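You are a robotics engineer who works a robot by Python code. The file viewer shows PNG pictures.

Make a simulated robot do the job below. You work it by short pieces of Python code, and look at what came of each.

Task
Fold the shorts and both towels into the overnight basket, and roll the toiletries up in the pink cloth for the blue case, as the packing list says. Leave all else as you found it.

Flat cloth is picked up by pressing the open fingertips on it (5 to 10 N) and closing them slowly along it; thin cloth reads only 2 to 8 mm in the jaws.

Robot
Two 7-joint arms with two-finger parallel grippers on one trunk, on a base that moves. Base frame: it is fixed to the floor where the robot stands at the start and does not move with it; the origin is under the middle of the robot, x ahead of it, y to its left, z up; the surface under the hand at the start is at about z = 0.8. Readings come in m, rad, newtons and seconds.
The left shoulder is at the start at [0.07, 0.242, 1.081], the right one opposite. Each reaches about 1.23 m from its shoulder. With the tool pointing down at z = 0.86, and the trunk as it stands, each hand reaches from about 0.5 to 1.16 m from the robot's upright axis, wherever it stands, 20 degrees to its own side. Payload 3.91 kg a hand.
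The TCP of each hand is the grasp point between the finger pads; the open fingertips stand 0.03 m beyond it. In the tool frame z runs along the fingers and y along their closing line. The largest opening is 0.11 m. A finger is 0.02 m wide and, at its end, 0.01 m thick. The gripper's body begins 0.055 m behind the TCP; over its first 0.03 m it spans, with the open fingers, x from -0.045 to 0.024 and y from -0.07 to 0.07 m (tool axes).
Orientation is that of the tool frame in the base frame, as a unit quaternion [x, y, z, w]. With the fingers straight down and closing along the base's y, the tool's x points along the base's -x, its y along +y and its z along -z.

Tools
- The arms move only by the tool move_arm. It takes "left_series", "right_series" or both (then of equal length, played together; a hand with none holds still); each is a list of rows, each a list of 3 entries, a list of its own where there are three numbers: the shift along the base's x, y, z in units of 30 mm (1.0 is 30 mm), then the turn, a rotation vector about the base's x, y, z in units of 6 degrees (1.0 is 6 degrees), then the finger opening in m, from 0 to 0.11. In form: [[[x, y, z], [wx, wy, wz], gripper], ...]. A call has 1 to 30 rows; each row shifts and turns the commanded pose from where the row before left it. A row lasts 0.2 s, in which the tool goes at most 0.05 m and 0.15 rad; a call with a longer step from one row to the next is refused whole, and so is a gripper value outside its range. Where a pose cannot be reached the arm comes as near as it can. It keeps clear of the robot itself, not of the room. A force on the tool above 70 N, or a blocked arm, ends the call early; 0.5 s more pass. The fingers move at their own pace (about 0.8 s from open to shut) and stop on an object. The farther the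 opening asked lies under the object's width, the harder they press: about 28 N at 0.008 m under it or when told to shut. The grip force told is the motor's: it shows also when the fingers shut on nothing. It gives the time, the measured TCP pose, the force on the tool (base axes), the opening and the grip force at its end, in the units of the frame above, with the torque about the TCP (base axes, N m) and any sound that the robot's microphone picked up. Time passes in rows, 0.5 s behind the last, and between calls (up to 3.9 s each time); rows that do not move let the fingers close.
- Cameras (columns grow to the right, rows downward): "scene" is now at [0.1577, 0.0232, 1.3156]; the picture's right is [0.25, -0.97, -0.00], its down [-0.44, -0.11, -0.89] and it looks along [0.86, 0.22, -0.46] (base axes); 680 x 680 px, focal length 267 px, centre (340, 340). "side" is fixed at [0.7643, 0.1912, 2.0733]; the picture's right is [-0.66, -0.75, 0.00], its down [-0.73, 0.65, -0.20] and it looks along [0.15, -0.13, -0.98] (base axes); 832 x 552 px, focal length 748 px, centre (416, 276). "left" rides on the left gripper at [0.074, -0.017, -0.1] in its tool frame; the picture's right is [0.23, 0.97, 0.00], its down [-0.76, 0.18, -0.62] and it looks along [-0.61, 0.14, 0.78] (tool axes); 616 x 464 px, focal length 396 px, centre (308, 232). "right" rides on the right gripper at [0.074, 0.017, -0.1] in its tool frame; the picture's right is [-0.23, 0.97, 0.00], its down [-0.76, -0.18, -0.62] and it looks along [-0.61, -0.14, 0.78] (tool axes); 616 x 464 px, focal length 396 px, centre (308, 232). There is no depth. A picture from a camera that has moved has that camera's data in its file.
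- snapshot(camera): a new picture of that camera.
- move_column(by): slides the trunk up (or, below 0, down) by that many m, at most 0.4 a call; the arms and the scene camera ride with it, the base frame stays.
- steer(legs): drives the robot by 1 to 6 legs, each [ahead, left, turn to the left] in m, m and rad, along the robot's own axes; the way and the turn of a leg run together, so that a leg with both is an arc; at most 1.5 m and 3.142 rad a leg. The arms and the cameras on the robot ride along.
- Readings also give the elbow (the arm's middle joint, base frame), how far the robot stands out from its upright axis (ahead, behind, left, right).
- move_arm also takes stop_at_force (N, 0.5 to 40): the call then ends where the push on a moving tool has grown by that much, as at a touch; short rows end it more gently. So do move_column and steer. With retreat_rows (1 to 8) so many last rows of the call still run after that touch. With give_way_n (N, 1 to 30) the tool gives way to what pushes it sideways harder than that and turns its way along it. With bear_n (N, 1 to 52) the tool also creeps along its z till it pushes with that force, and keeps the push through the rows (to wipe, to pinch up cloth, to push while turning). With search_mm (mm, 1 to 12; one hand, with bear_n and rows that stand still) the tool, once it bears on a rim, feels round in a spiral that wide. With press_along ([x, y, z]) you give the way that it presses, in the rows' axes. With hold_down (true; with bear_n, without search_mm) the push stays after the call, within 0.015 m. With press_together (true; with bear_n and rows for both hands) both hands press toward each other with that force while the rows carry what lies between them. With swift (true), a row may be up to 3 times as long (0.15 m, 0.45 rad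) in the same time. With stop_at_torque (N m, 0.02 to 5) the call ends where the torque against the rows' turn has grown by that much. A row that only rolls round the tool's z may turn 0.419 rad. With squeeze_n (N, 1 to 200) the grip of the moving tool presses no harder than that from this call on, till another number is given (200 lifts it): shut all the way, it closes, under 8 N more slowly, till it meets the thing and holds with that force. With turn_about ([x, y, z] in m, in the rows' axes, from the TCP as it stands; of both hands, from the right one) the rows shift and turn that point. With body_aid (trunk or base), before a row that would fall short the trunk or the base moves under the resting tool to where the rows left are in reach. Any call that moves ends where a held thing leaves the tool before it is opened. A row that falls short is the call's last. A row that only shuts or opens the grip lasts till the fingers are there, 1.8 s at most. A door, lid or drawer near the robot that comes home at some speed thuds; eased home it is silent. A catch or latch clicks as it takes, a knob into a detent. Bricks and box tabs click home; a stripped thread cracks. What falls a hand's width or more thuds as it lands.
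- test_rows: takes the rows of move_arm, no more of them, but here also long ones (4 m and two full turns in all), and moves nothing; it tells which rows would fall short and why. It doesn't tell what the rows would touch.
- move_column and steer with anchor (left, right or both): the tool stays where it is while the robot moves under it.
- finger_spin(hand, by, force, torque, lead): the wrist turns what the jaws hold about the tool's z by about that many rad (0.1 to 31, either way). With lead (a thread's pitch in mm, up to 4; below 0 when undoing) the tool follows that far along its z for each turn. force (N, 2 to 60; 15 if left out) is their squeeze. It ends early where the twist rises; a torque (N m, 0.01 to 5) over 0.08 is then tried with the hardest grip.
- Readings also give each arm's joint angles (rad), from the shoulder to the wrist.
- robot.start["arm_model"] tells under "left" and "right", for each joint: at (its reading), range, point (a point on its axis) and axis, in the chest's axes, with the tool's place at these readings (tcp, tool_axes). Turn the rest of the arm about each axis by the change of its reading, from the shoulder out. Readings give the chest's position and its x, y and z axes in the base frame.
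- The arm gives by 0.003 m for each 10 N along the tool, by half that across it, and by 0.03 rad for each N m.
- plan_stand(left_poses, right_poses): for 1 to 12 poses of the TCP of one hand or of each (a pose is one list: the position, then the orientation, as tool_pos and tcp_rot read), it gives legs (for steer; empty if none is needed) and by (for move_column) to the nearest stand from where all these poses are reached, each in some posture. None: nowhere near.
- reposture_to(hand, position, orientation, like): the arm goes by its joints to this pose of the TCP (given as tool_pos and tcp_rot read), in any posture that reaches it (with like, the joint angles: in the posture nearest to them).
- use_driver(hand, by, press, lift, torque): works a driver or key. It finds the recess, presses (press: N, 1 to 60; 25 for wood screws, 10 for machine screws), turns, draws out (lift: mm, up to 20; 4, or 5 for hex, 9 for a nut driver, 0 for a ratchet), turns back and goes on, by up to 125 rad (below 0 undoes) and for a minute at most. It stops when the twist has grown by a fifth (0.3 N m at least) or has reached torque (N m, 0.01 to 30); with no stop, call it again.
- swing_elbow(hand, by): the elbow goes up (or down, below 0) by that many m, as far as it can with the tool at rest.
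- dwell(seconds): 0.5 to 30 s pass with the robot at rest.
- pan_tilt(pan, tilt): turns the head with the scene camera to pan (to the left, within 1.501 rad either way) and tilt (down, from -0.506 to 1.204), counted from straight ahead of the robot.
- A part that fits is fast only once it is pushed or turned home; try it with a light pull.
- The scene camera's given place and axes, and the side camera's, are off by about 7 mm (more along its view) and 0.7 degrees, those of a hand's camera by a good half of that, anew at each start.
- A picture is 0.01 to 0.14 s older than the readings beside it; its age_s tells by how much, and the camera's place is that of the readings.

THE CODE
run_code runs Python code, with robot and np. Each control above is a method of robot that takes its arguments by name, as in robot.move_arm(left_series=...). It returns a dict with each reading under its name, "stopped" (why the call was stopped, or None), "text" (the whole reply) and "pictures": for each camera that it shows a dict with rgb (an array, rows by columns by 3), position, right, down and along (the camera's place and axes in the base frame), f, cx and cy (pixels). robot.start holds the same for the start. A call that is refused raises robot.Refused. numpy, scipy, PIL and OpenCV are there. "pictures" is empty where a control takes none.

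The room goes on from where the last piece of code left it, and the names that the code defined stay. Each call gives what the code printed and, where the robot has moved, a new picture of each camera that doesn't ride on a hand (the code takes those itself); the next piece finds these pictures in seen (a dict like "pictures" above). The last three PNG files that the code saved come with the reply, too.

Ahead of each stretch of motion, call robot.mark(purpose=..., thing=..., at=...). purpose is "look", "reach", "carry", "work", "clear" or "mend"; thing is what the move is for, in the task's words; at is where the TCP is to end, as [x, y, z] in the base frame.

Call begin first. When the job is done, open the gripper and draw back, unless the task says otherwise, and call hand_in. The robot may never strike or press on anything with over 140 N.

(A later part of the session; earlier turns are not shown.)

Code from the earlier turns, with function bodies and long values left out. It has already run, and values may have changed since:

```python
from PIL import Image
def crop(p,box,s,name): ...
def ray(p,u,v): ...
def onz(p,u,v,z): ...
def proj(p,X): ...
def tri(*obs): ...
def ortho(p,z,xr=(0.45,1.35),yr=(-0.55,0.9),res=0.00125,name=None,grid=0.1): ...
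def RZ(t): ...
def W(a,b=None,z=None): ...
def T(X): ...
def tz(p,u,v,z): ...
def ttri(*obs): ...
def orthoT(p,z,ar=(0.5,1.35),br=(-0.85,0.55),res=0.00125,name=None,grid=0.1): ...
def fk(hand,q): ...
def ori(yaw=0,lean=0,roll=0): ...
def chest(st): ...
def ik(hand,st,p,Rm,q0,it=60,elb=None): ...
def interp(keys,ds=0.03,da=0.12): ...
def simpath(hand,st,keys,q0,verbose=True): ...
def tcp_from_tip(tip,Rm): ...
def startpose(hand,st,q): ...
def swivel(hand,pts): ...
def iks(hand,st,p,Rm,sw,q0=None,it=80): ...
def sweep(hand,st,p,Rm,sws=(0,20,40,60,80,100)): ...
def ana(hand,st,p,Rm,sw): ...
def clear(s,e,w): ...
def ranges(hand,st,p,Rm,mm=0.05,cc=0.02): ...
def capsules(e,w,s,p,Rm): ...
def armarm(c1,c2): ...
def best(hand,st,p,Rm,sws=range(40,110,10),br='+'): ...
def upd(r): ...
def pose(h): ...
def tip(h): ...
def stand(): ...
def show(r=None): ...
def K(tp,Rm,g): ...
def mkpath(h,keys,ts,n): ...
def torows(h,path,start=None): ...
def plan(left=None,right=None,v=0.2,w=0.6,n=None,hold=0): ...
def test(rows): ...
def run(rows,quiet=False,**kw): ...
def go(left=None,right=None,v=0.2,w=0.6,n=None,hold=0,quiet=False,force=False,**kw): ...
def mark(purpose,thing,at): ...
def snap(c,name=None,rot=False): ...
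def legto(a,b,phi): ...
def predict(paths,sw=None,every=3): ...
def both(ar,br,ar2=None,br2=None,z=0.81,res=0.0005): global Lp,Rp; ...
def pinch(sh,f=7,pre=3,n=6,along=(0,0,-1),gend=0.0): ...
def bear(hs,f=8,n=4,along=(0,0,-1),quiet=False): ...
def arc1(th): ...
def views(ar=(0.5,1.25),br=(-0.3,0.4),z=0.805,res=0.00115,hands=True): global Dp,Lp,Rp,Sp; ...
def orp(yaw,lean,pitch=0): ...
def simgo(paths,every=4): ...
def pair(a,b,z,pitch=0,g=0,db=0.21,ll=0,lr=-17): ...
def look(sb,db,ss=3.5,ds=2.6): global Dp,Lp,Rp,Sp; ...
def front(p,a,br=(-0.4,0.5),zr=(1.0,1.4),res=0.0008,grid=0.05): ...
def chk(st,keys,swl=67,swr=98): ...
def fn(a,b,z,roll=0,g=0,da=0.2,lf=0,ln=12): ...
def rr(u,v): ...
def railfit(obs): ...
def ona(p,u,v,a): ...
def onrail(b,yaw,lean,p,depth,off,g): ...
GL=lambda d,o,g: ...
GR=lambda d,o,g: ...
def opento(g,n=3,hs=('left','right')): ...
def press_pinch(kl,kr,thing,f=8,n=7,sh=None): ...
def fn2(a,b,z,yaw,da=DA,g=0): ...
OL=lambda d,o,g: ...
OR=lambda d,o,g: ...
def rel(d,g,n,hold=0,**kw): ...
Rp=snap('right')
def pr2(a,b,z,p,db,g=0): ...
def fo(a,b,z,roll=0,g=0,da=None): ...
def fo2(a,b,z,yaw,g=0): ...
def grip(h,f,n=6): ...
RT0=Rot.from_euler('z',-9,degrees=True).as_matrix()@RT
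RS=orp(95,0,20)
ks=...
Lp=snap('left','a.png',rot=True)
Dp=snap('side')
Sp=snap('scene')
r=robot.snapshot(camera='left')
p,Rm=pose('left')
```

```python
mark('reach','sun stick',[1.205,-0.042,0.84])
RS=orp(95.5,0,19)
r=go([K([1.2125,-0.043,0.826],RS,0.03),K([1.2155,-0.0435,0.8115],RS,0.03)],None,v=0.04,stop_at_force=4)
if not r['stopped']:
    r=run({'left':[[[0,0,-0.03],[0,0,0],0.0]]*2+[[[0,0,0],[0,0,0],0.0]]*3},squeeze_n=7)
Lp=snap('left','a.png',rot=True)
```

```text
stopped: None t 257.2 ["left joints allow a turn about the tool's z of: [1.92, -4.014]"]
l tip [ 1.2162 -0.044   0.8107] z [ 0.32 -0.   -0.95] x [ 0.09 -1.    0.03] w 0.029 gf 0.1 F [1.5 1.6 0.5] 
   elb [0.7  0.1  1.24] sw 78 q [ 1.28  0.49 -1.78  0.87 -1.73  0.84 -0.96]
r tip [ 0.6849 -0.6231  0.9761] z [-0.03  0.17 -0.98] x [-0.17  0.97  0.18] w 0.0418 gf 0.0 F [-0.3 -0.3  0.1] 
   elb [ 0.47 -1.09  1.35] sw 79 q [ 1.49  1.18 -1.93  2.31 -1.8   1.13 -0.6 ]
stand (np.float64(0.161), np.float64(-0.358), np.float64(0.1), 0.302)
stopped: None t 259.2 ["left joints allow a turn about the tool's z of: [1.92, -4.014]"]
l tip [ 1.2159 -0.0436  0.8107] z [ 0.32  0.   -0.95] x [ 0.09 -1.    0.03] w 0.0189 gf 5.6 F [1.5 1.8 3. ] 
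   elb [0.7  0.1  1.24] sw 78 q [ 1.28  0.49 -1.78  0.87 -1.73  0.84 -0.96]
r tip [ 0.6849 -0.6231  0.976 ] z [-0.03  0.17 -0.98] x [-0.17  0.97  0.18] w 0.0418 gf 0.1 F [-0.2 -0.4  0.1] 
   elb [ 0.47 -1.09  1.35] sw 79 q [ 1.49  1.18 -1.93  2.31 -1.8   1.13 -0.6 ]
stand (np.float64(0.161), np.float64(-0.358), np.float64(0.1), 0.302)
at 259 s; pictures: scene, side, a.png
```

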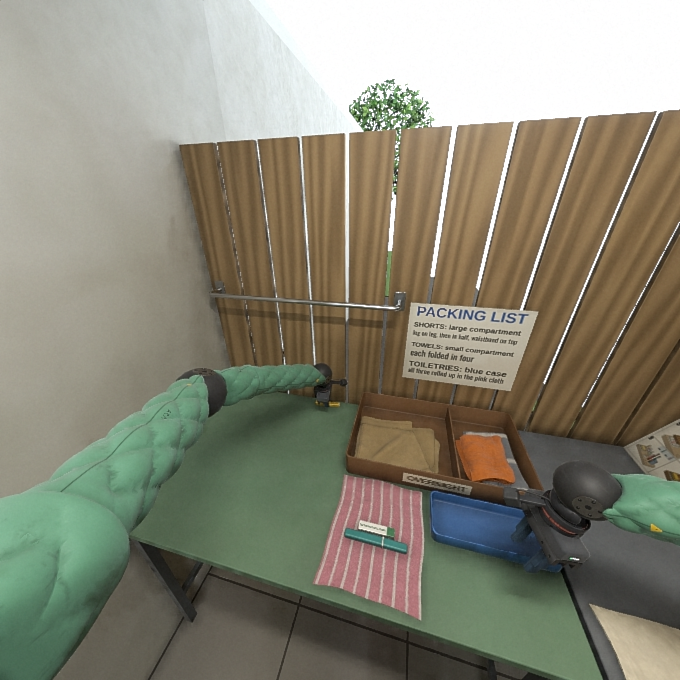

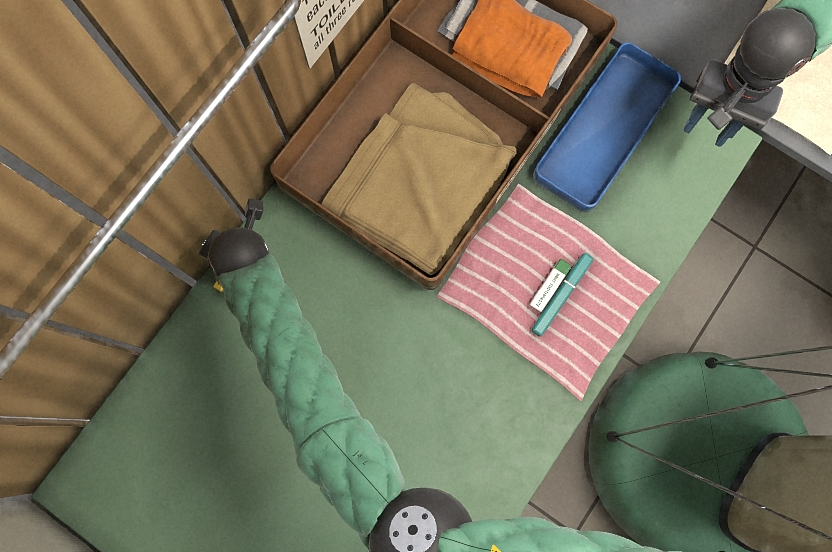

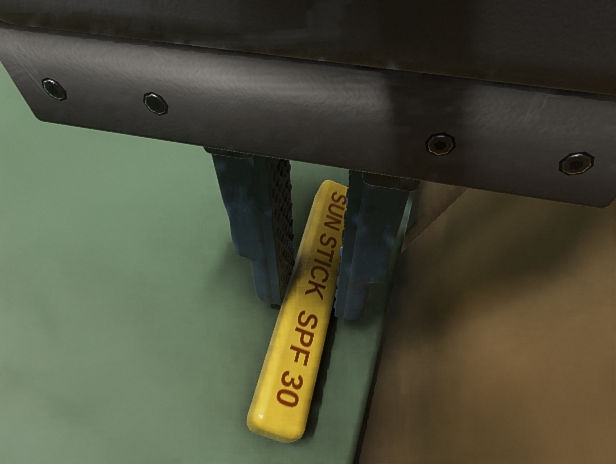

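```python
mark('carry','sun stick',[0.722,-0.324,0.86])
r=go([K([1.209,-0.0435,0.822],RS,0.0),K([1.19,-0.044,0.836],RS,0.0)],None,v=0.06)
Lp=snap('left','a.png',rot=True)
Image.fromarray(Lp['rgb'][::-1,::-1]).crop((190,140,440,464)).resize((750,972),Image.LANCZOS).save('c.png')
```

```text
stopped: None t 260.8 ["left joints allow a turn about the tool's z of: [2.094, -4.014]"]
l tip [ 1.1901 -0.0444  0.8354] z [ 0.32 -0.01 -0.95] x [ 0.09 -1.    0.04] w 0.019 gf 5.8 F [1.5 1.6 0.1] 
   elb [0.69 0.14 1.26] sw 77 q [ 1.32  0.56 -1.8   1.04 -1.78  0.86 -0.86]
r tip [ 0.685 -0.623  0.976] z [-0.03  0.17 -0.98] x [-0.17  0.97  0.18] w 0.0418 gf 0.1 F [ 0.3 -0.4 -0.2] 
   elb [ 0.47 -1.09  1.35] sw 79 q [ 1.49  1.18 -1.93  2.31 -1.8   1.13 -0.6 ]
stand (np.float64(0.161), np.float64(-0.358), np.float64(0.1), 0.302)
at 261 s; pictures: scene, side, a.png, c.png
```

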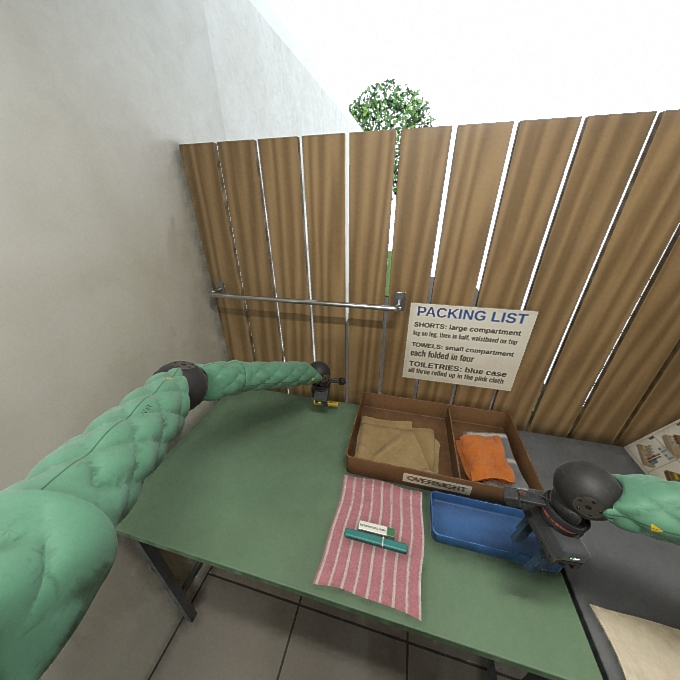

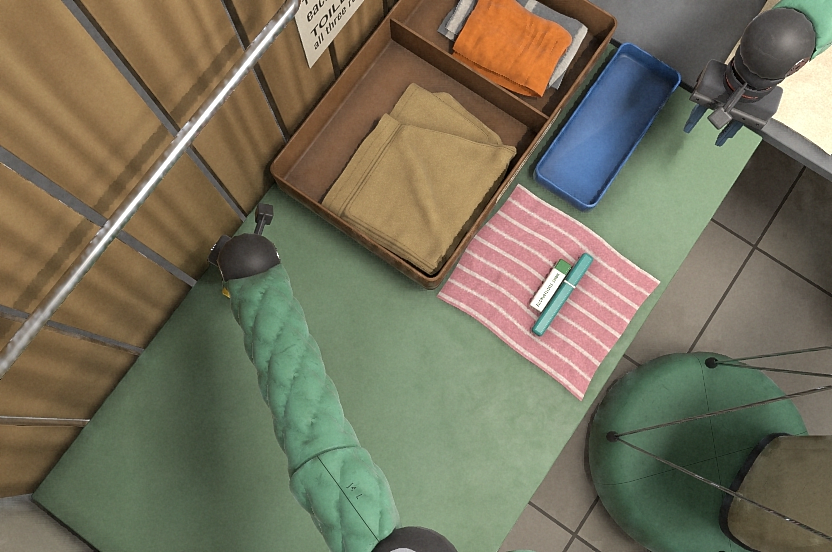

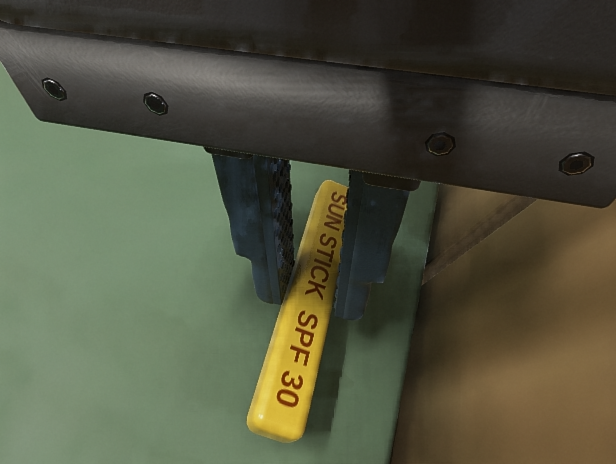

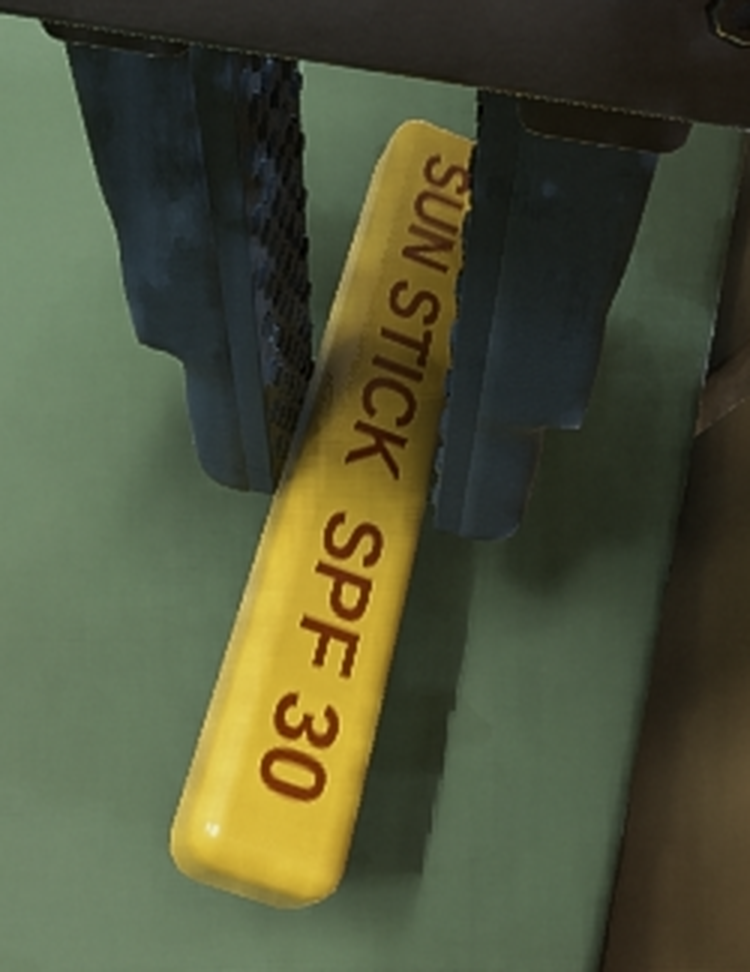

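```python
RS2=orp(90,0,11)
ks=[K([1.08,-0.06,0.875],orp(94,0,18),0.0),K([0.88,-0.12,0.90],orp(92,0,14),0.0),K([0.75,-0.27,0.885],RS2,0.0),K([0.723,-0.324,0.846],RS2,0.0)]
rows,paths=plan(ks,None,v=0.17,w=0.65);print(len(rows['left']),test(rows));predict(paths)
r=go(ks,None,v=0.17,w=0.65)
Lp=snap('left','a.png',rot=True)
Sp=snap('scene');crop(Sp,(330,490,430,570),10,'b.png')
```

```text
18 every row is in reach
 0 | l m0.76 e[0.69 0.15 1.26] c0.18 | r m0.22 e[ 0.48 -1.09  1.35] c0.32 aa 0.32
 3 | l m0.73 e[0.66 0.21 1.29] c0.17 | r m0.22 e[ 0.48 -1.09  1.35] c0.32 aa 0.32
 6 | l m0.69 e[0.62 0.26 1.31] c0.12 | r m0.22 e[ 0.48 -1.09  1.35] c0.32 aa 0.32
 9 | l m0.55 e[0.6  0.28 1.32] c0.11 | r m0.22 e[ 0.48 -1.09  1.35] c0.32 aa 0.32
12 | l m0.42 e[0.64 0.23 1.31] c0.15 | r m0.22 e[ 0.48 -1.09  1.35] c0.32 aa 0.25
15 | l m0.39 e[0.69 0.16 1.3 ] c0.22 | r m0.22 e[ 0.48 -1.09  1.35] c0.32 aa 0.18
17 | l m0.42 e[0.71 0.13 1.28] c0.19 | r m0.22 e[ 0.48 -1.09  1.35] c0.32 aa 0.17
stopped: None t 264.9 ["left joints allow a turn about the tool's z of: [3.491, -3.665]"]
l tip [ 0.7226 -0.3252  0.846 ] z [ 0.2  -0.   -0.98] x [-0.01 -1.    0.  ] w 0.019 gf 5.7 F [1.1 1.  0.4] 
   elb [0.68 0.15 1.23] sw 85 q [ 1.28  0.58 -1.94  2.11 -2.29  1.28  0.14]
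r tip [ 0.6849 -0.6232  0.976 ] z [-0.03  0.17 -0.98] x [-0.17  0.97  0.18] w 0.0418 gf 0.0 F [-0.1  0.  -0.2] 
   elb [ 0.47 -1.09  1.35] sw 79 q [ 1.49  1.17 -1.92  2.31 -1.8   1.13 -0.59]
stand (np.float64(0.161), np.float64(-0.358), np.float64(0.1), 0.302)
at 265 s; pictures: scene, side, a.png, b.png
```

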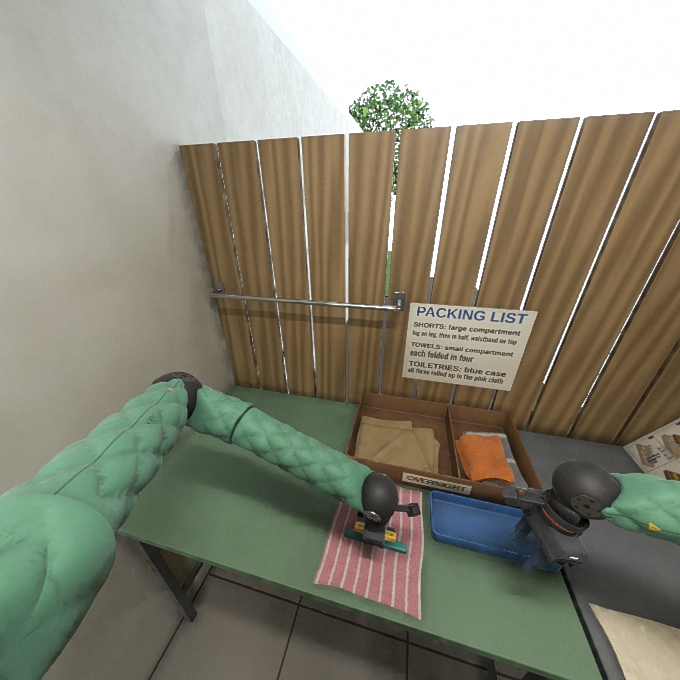

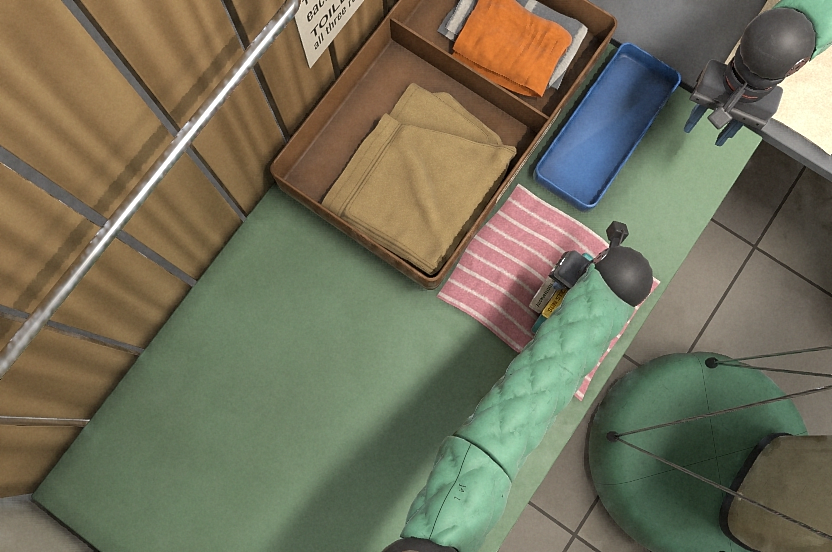

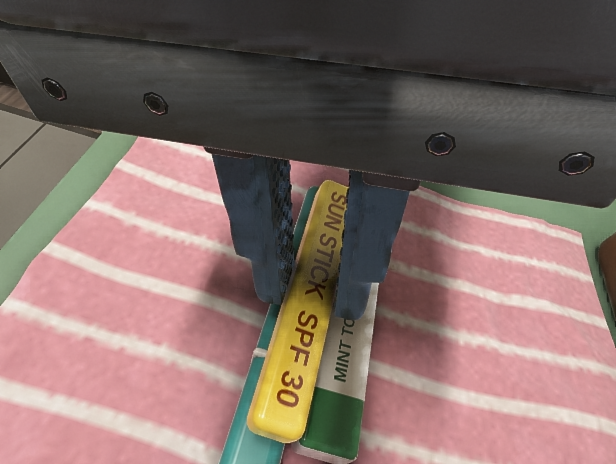

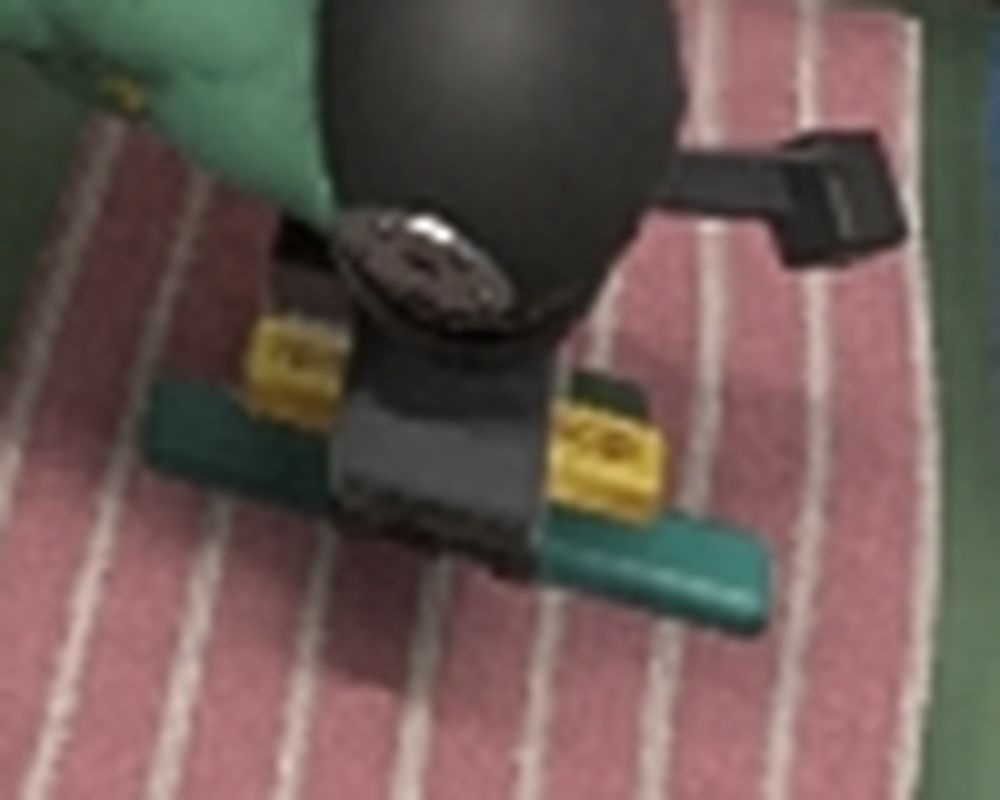

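```python
for nm,(u,v),z in [('stick near top end',(248,418),0.853),('stick far top end',(305,428),0.853),('stick near top left',(318,190),0.853),('brush near',(220,463),0.818),('brush near left',(305,195),0.818),('brush far',(283,455),0.819),('paste near top',(300,447),0.825),('paste far top',(357,457),0.825),('paste far top2',(378,285),0.825)]:
    print(nm,tz(Lp,*rr(u,v),z))
```

```text
stick near top end [ 0.7156 -0.3745  0.853 ]
stick far top end [ 0.7324 -0.3727  0.853 ]
stick near top left [ 0.7163 -0.2801  0.853 ]
brush near [ 0.7112 -0.3838  0.818 ]
brush near left [ 0.7108 -0.2533  0.818 ]
brush far [ 0.7316 -0.3761  0.819 ]
paste near top [ 0.7361 -0.3732  0.825 ]
paste far top [ 0.7566 -0.3711  0.825 ]
paste far top2 [ 0.7557 -0.2997  0.825 ]
at 265 s; pictures: none, as the robot has not moved
```

```python
mark('carry','sun stick',[0.717,-0.325,0.858])
r=go([K([0.7228,-0.3252,0.8285],RS2,0.0)],None,v=0.02,stop_at_force=3,hold=1)
Lp=snap('left','a.png',rot=True)
Sp=snap('scene');crop(Sp,(330,490,430,570),10,'b.png')
```

```text
stopped: stopped in row 6 (left hand): the force on the tool changed by as much as was asked; the commanded pose now lies on the row's line, as far along as the tool got t 266.6 ["left joints allow a turn about the tool's z of: [3.491, -3.665]", "stopped in row 6 (left hand): the force on the tool changed by as much as was asked; the commanded pose now lies on the row's line, as far along as the tool got"]
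l tip [ 0.723  -0.3247  0.8303] z [ 0.19  0.   -0.98] x [-0. -1. -0.] w 0.0187 gf 5.2 F [0.8 0.8 0.4] 
   elb [0.68 0.15 1.23] sw 85 q [ 1.26  0.57 -1.95  2.08 -2.3   1.28  0.14]
r tip [ 0.6851 -0.6231  0.9759] z [-0.03  0.17 -0.98] x [-0.17  0.97  0.18] w 0.0418 gf 0.1 F [-0.2  0.   0.2] 
   elb [ 0.47 -1.09  1.35] sw 79 q [ 1.49  1.17 -1.92  2.31 -1.79  1.13 -0.6 ]
stand (np.float64(0.161), np.float64(-0.358), np.float64(0.1), 0.302)
at 267 s; pictures: scene, side, a.png, b.png
```

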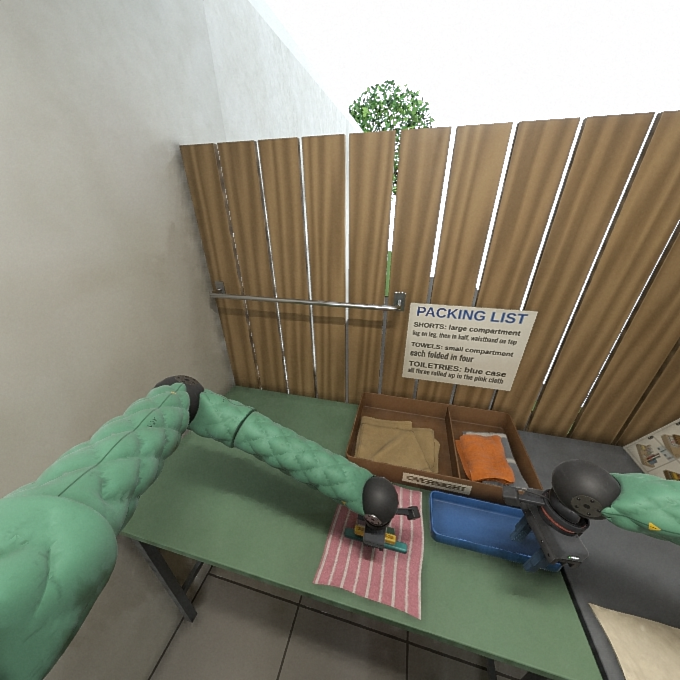

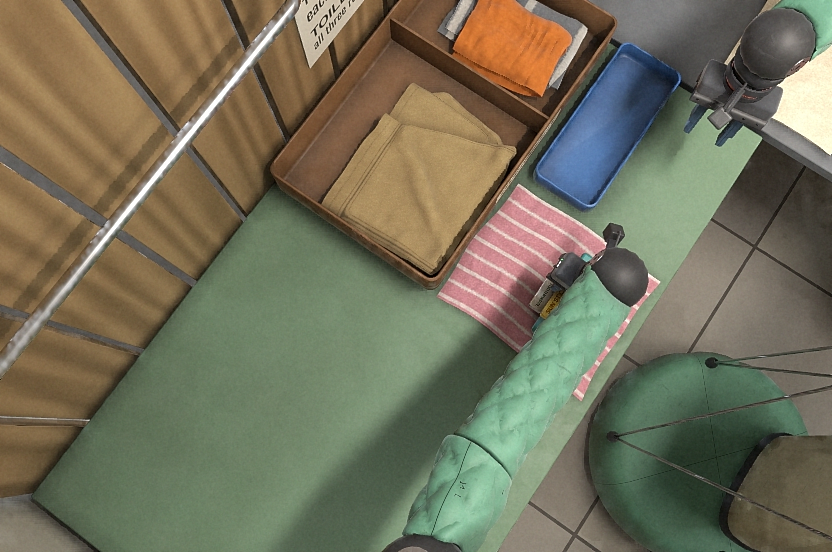

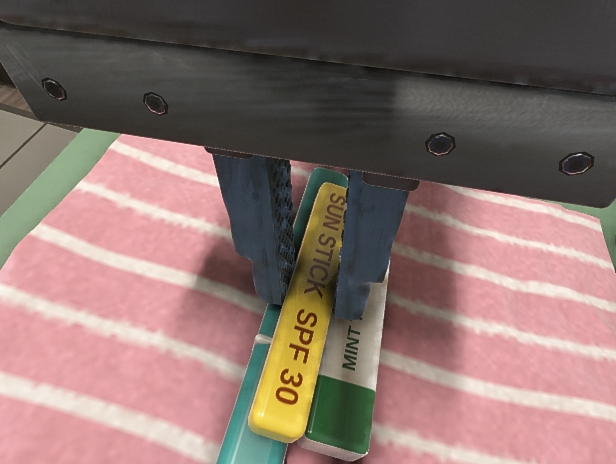

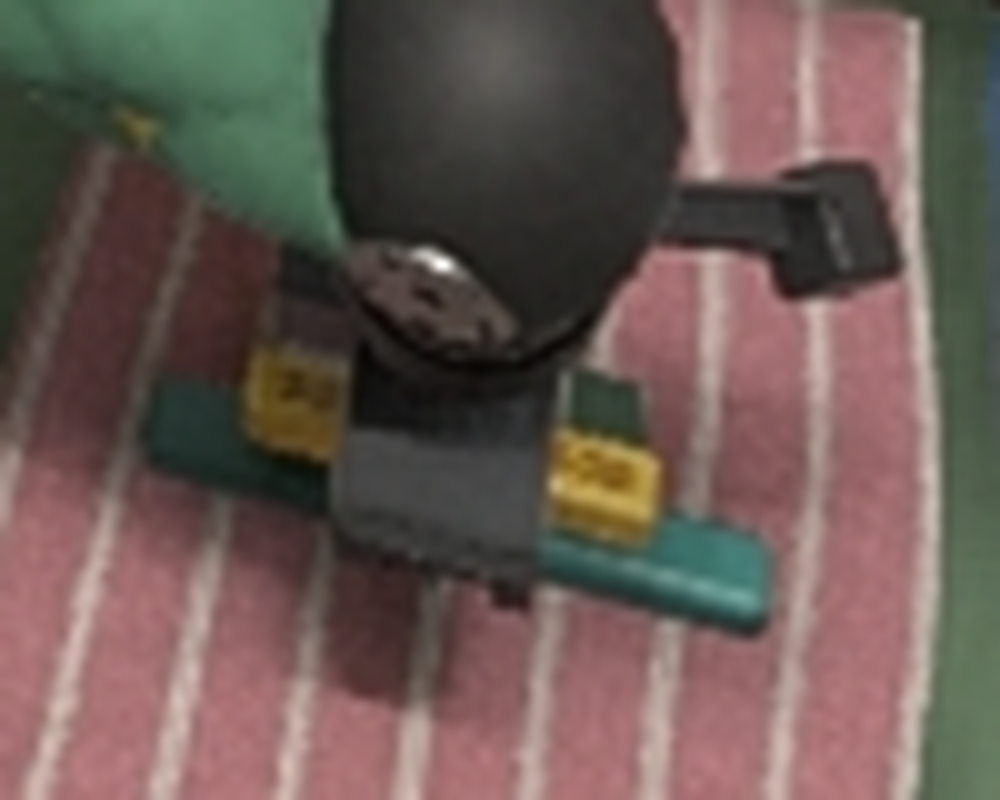

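```python
def pk(a,z,p=0,g=0,db=0.196,b=-0.32): return pair(a,b,z,p,g,db,-6,-16)
f=pk(0.622,0.83,0,0.038)
kl=[K([0.719,-0.323,0.868],RS2,0.032),K([0.68,-0.26,0.875],orp(90,-3,6),0.038),f[0]]
kr=[K([0.675,-0.60,0.965],orp(-82,-11,0),0.04),K([0.645,-0.49,0.9],orp(-88,-15,0),0.038),f[1]]
rows,paths=plan(kl,kr,v=0.13,w=0.6);print(len(rows['left']),test(rows));predict(paths,every=2)
# the fold itself, for reach only
for key in [pk(0.638,0.805),pk(0.65,0.85,-8),pk(0.70,0.872,-20),pk(0.75,0.85,-32),pk(0.768,0.826,-40)]:
    predict({'left':[key[0]],'right':[key[1]]},every=5)
```

```text
11 every row is in reach
 0 | l m0.42 e[0.69 0.15 1.23] c0.19 | r m0.21 e[ 0.48 -1.08  1.35] c0.31 aa 0.16
 2 | l m0.38 e[0.68 0.16 1.25] c0.21 | r m0.20 e[ 0.5  -1.07  1.33] c0.30 aa 0.12
 4 | l m0.33 e[0.66 0.2  1.25] c0.19 | r m0.20 e[ 0.55 -1.04  1.31] c0.27 aa 0.09
 6 | l m0.28 e[0.63 0.23 1.25] c0.15 | r m0.22 e[ 0.59 -1.    1.29] c0.23 aa 0.07
 8 | l m0.27 e[0.6  0.26 1.23] c0.13 | r m0.26 e[ 0.62 -0.96  1.27] c0.19 aa 0.05
10 | l m0.27 e[0.58 0.27 1.22] c0.11 | r m0.29 e[ 0.64 -0.93  1.25] c0.17 aa 0.04
10 | l m0.27 e[0.58 0.27 1.22] c0.11 | r m0.29 e[ 0.64 -0.93  1.25] c0.17 aa 0.04
 0 | l m0.33 e[0.58 0.26 1.21] c0.12 | r m0.36 e[ 0.64 -0.93  1.24] c0.14 aa 0.04
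 0 | l m0.33 e[0.58 0.26 1.21] c0.12 | r m0.36 e[ 0.64 -0.93  1.24] c0.14 aa 0.04
 0 | l m0.34 e[0.59 0.27 1.23] c0.12 | r m0.37 e[ 0.65 -0.93  1.27] c0.18 aa 0.04
 0 | l m0.34 e[0.59 0.27 1.23] c0.12 | r m0.37 e[ 0.65 -0.93  1.27] c0.18 aa 0.04
 0 | l m0.51 e[0.61 0.25 1.24] c0.14 | r m0.53 e[ 0.66 -0.92  1.28] c0.20 aa 0.04
 0 | l m0.51 e[0.61 0.25 1.24] c0.14 | r m0.53 e[ 0.66 -0.92  1.28] c0.20 aa 0.04
 0 | l m0.61 e[0.64 0.21 1.22] c0.16 | r m0.65 e[ 0.68 -0.89  1.25] c0.15 aa 0.04
 0 | l m0.61 e[0.64 0.21 1.22] c0.16 | r m0.65 e[ 0.68 -0.89  1.25] c0.15 aa 0.04
 0 | l m0.52 e[0.65 0.18 1.2 ] c0.12 | r m0.67 e[ 0.68 -0.86  1.23] c0.11 aa 0.04
 0 | l m0.52 e[0.65 0.18 1.2 ] c0.12 | r m0.67 e[ 0.68 -0.86  1.23] c0.11 aa 0.04
at 267 s; pictures: scene, side
```

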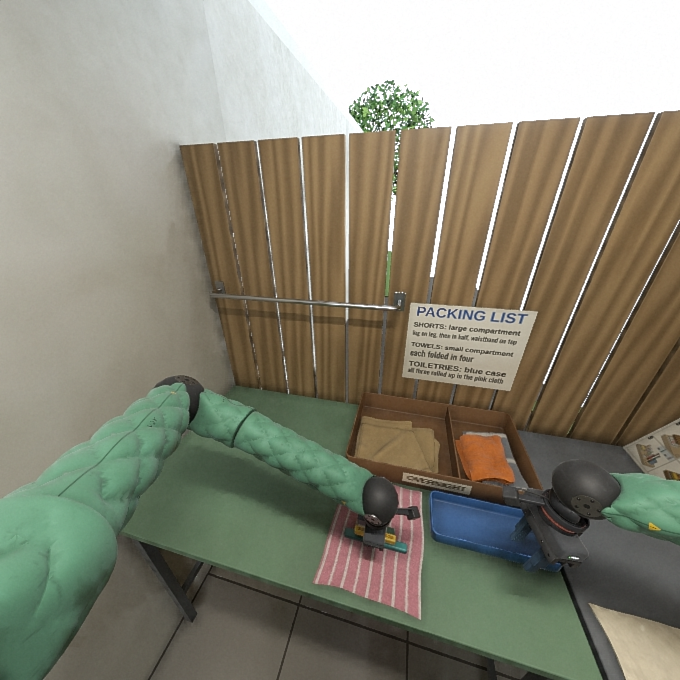

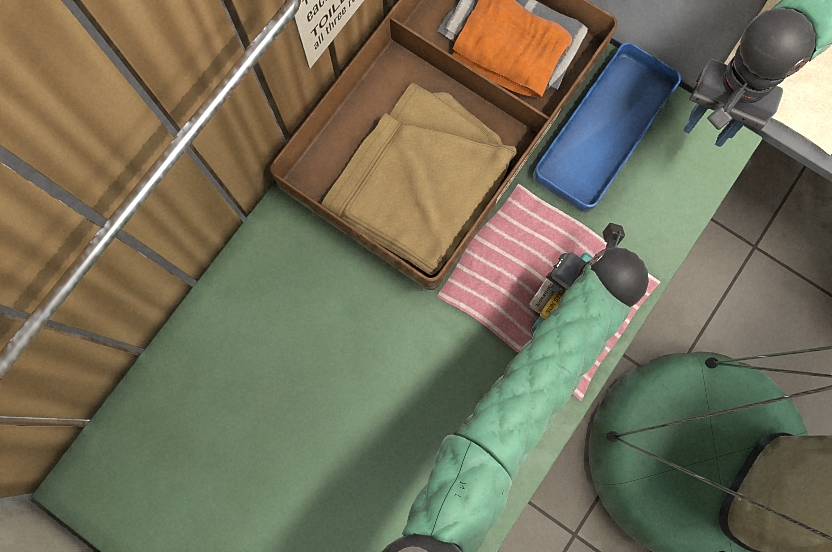

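```python
mark('clear','sun stick',[0.713,-0.323,0.897])
opento(0.03,2,('left',))
mark('reach','pink cloth',[0.622,-0.219,0.86])
r=go(kl,kr,v=0.13,w=0.6,squeeze_n=200)
views(ar=(0.55,0.92),br=(-0.5,-0.14),z=0.805,res=0.0005)
```

```text
stopped: None t 270.8 ["left joints allow a turn about the tool's z of: [3.316, -4.014]", "right joints allow a turn about the tool's z of: [4.014, -3.491]"]
l tip [ 0.6225 -0.2212  0.8302] z [ 0.   -0.11 -0.99] x [-0.   -0.99  0.11] w 0.0387 gf 0.2 F [-0.1  0.2  0.8] 
   elb [0.59 0.27 1.24] sw 82 q [ 1.23  0.84 -2.    2.26 -2.22  1.13  0.01]
r tip [ 0.6213 -0.4178  0.831 ] z [-0.    0.28 -0.96] x [-0.    0.96  0.28] w 0.0387 gf 0.1 F [0.1 0.1 0.4] 
   elb [ 0.61 -0.95  1.21] sw 86 q [ 1.17  0.77 -1.93  2.24 -2.24  1.01  0.05]
stand (np.float64(0.161), np.float64(-0.358), np.float64(0.1), 0.302)
at 271 s; pictures: scene, side, b.png, a.png
```

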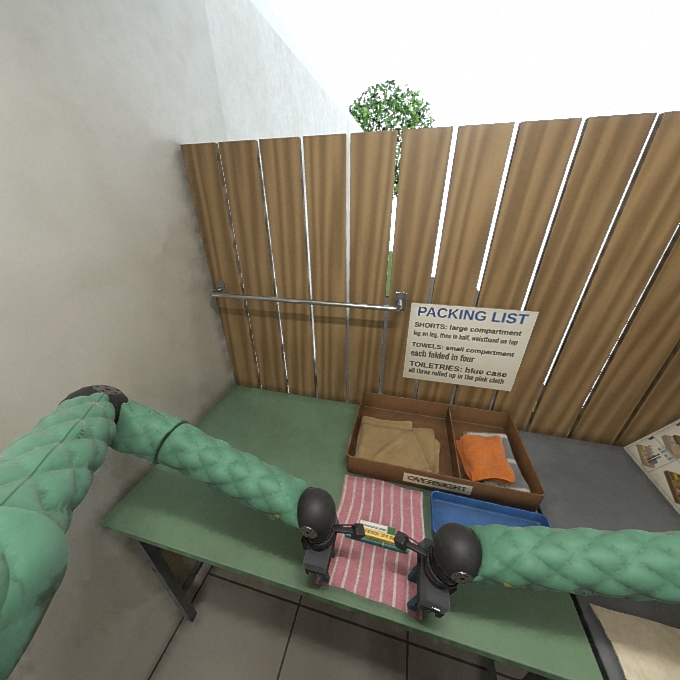

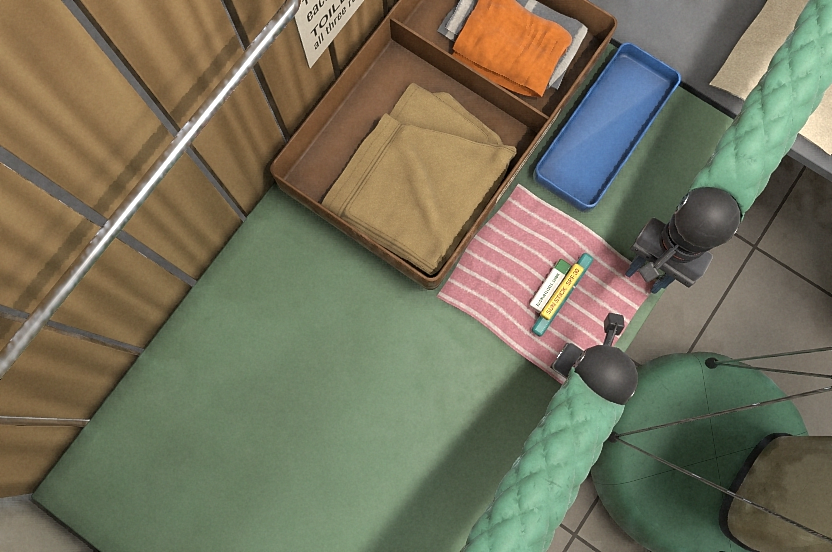

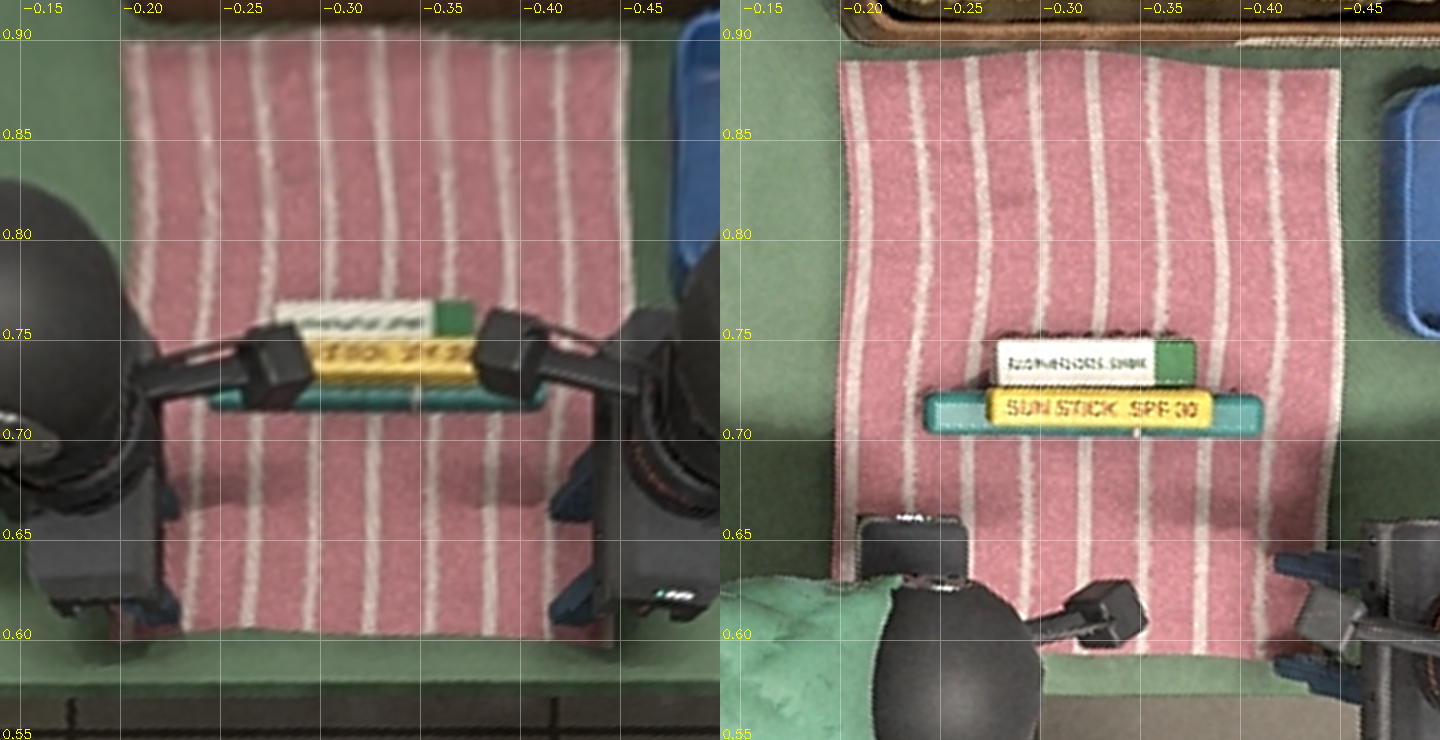

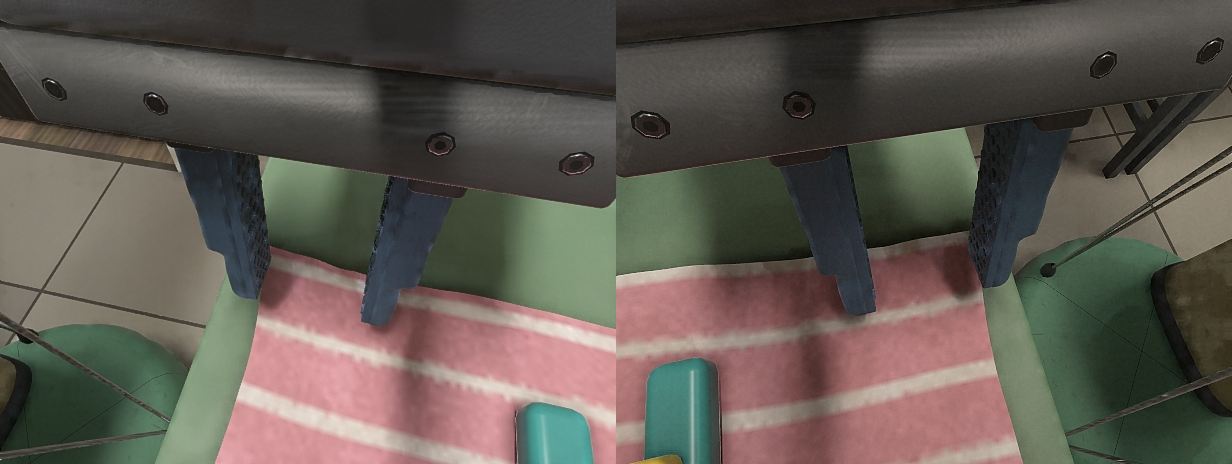

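```python
for u,v in[(260,305),(247,365),(215,463),(272,246)]: print('L',tz(Lp,*rr(u,v),0.804))
for u,v in[(983-616,292),(992-616,360),(1016-616,463),(970-616,232)]: print('R',tz(Rp,*rr(u,v),0.804))
print(tz(Lp,*rr(517,420),0.812),tz(Rp,*rr(721-616,400),0.812))
```

```text
L [ 0.6011 -0.2211  0.804 ]
L [ 0.6035 -0.2472  0.804 ]
L [ 0.6028 -0.2827  0.804 ]
L [ 0.5981 -0.1907  0.804 ]
R [ 0.5915 -0.4173  0.804 ]
R [ 0.5958 -0.3882  0.804 ]
R [ 0.5973 -0.3495  0.804 ]
R [ 0.5897 -0.4469  0.804 ]
[ 0.7051 -0.2458  0.812 ] [ 0.7022 -0.3957  0.812 ]
at 271 s; pictures: none, as the robot has not moved
```

```python
kl=[K([0.6225,-0.223,0.8055],orp(90,-6,0),0.038)];kr=[K([0.618,-0.417,0.8065],orp(-90,-16,0),0.038)]
r=press_pinch(kl,kr,'pink cloth',f=8,n=6,sh={'left':[0.016,0,0],'right':[0.016,0,0]})
views(ar=(0.55,0.92),br=(-0.5,-0.14),z=0.805,res=0.0005)
```

```text
bearing [('left', array([ 0.6227, -0.2232,  0.8022]), array([-0.3,  0.6, 10.6])), ('right', array([ 0.6182, -0.4172,  0.8037]), array([-0.4, -0.3,  9.8]))]
stopped: None t 275.2 ["left joints allow a turn about the tool's z of: [3.316, -4.014]", "right joints allow a turn about the tool's z of: [4.189, -3.491]"]
l tip [ 0.6388 -0.2235  0.8023] z [-0.01 -0.1  -0.99] x [ 0.   -0.99  0.1 ] w 0.0022 gf 27.8 F [-2.2  0.1  7.7] 
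   elb [0.59 0.26 1.23] sw 81 q [ 1.21  0.82 -1.99  2.19 -2.21  1.1  -0.02]
r tip [ 0.6332 -0.417   0.804 ] z [-0.    0.28 -0.96] x [0.   0.96 0.28] w 0.005 gf 7.3 F [-1.9  0.3  7.6] 
   elb [ 0.61 -0.95  1.2 ] sw 86 q [ 1.15  0.75 -1.94  2.17 -2.25  0.97  0.03]
stand (np.float64(0.161), np.float64(-0.358), np.float64(0.1), 0.302)
at 275 s; pictures: scene, side, b.png, a.png
```

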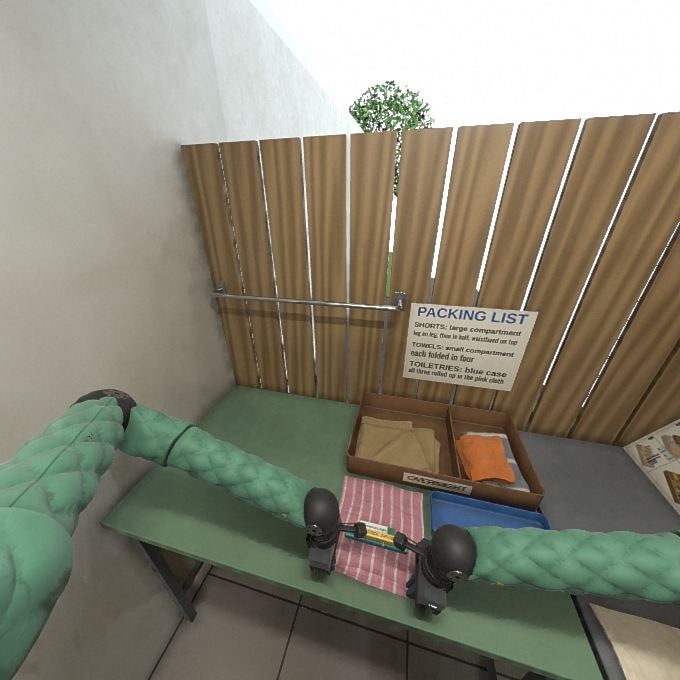

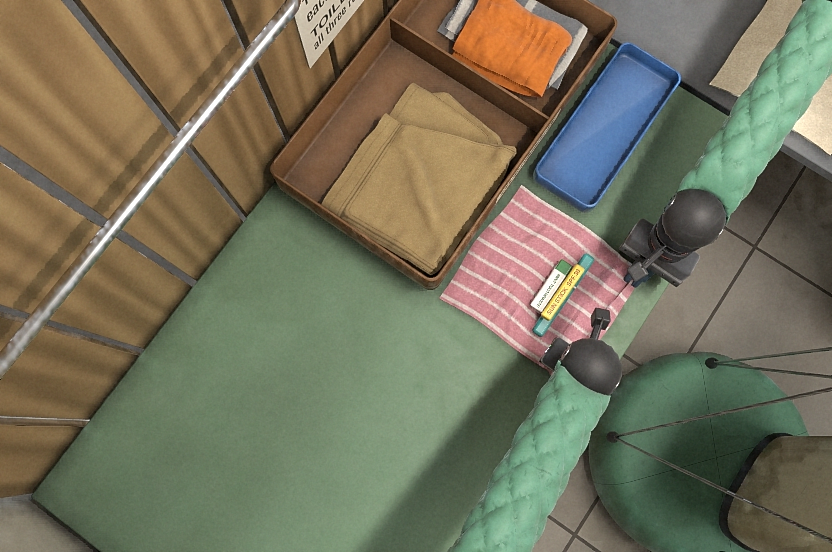

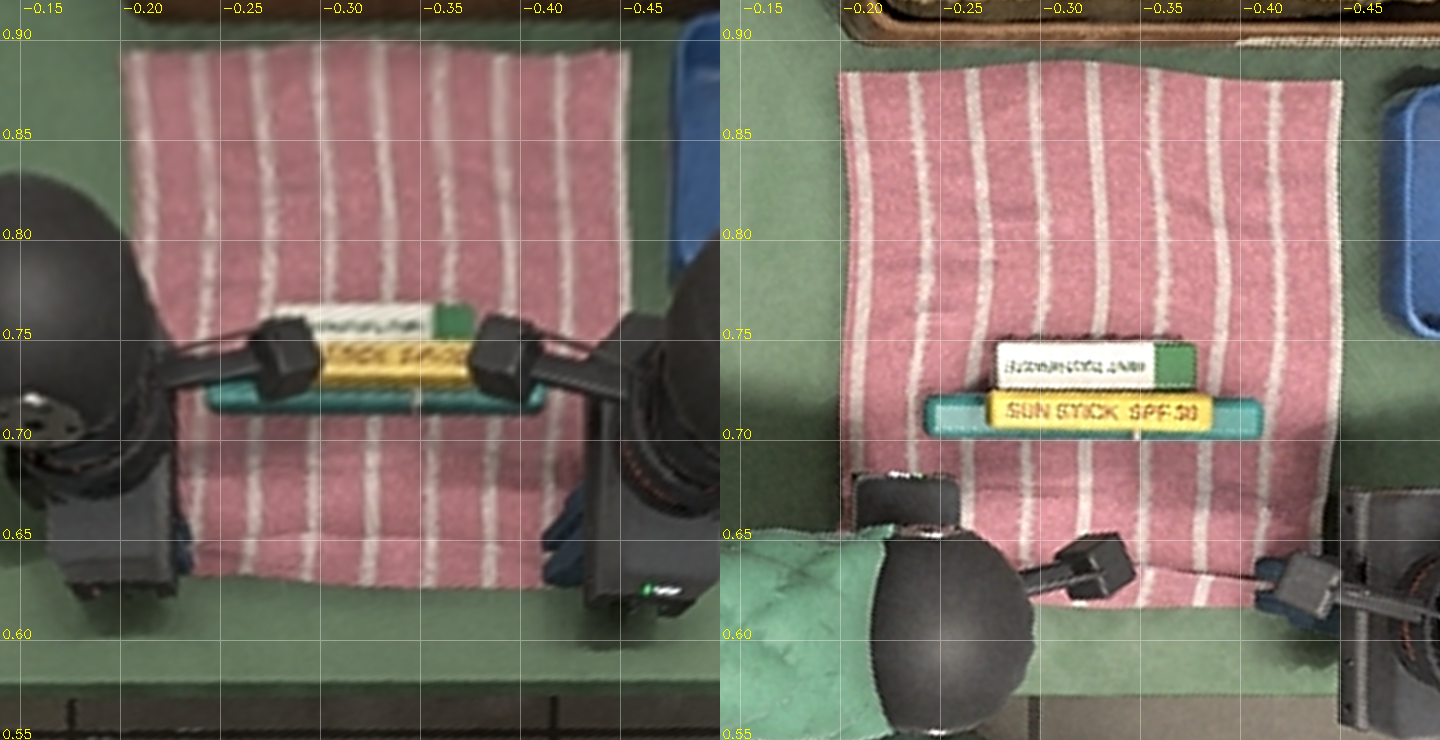

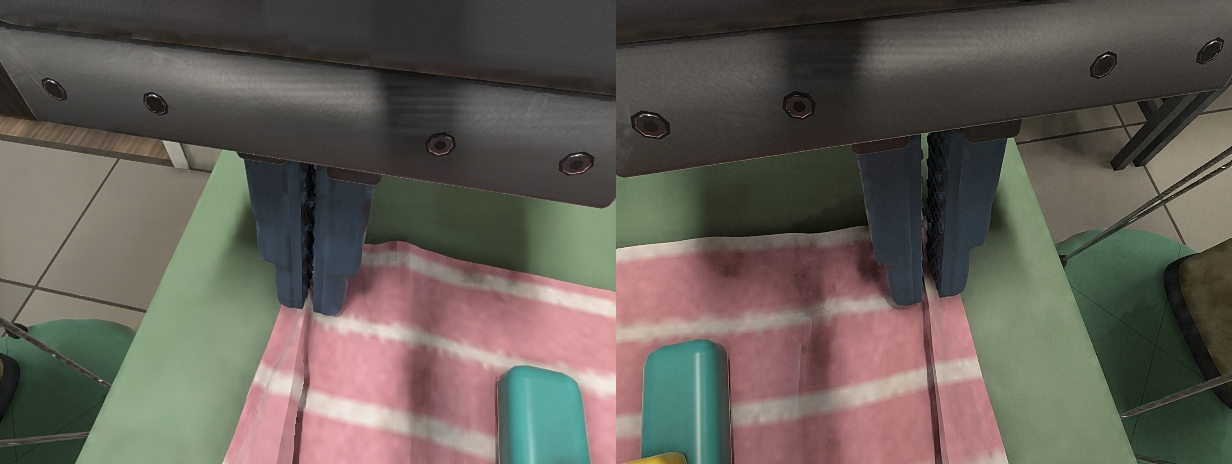

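```python
def pk(a,z,p=0,g=0,db=0.198,b=-0.32,da=0.004):
    return K([a+da/2,b+db/2,z],orp(90,-6,p),g),K([a-da/2,b-db/2,z+0.001],orp(-90,-16,p),g)
ks=[pk(0.641,0.827,0,db=0.195),pk(0.66,0.851,-6,db=0.196),pk(0.69,0.868,-14),pk(0.725,0.870,-22,da=0)]
mark('work','pink cloth',[0.78,-0.219,0.85])
r=go([k[0] for k in ks],[k[1] for k in ks],v=0.06,w=0.4)
Lp=snap('left');Rp=snap('right');Image.fromarray(np.hstack([Lp['rgb'][::-1,::-1],Rp['rgb'][::-1,::-1]])).save('a.png')
Sp=snap('scene');crop(Sp,(310,470,460,600),7,'b.png');Dp=snap('side');crop(Dp,(480,190,680,390),5,'c.png')
```

```text
stopped: None t 278.1 ["left joints allow a turn about the tool's z of: [2.443, -3.491]", "right joints allow a turn about the tool's z of: [3.665, -2.443]"]
l tip [ 0.7258 -0.2215  0.8682] z [-0.36 -0.11 -0.93] x [ 0.04 -0.99  0.1 ] w 0.0022 gf 28.4 F [-1.2 -5.8  0.8] 
   elb [0.63 0.23 1.27] sw 81 q [ 1.32  0.77 -1.88  1.95 -1.53  1.23 -0.41]
r tip [ 0.7257 -0.418   0.869 ] z [-0.36  0.27 -0.89] x [0.1  0.96 0.25] w 0.0022 gf 28.0 F [-0.6  2.8  0.3] 
   elb [ 0.65 -0.92  1.25] sw 84 q [ 1.28  0.7  -1.84  1.93 -1.48  1.09 -0.39]
stand (np.float64(0.161), np.float64(-0.358), np.float64(0.1), 0.303)
at 278 s; pictures: scene, side, a.png, b.png, c.png
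```

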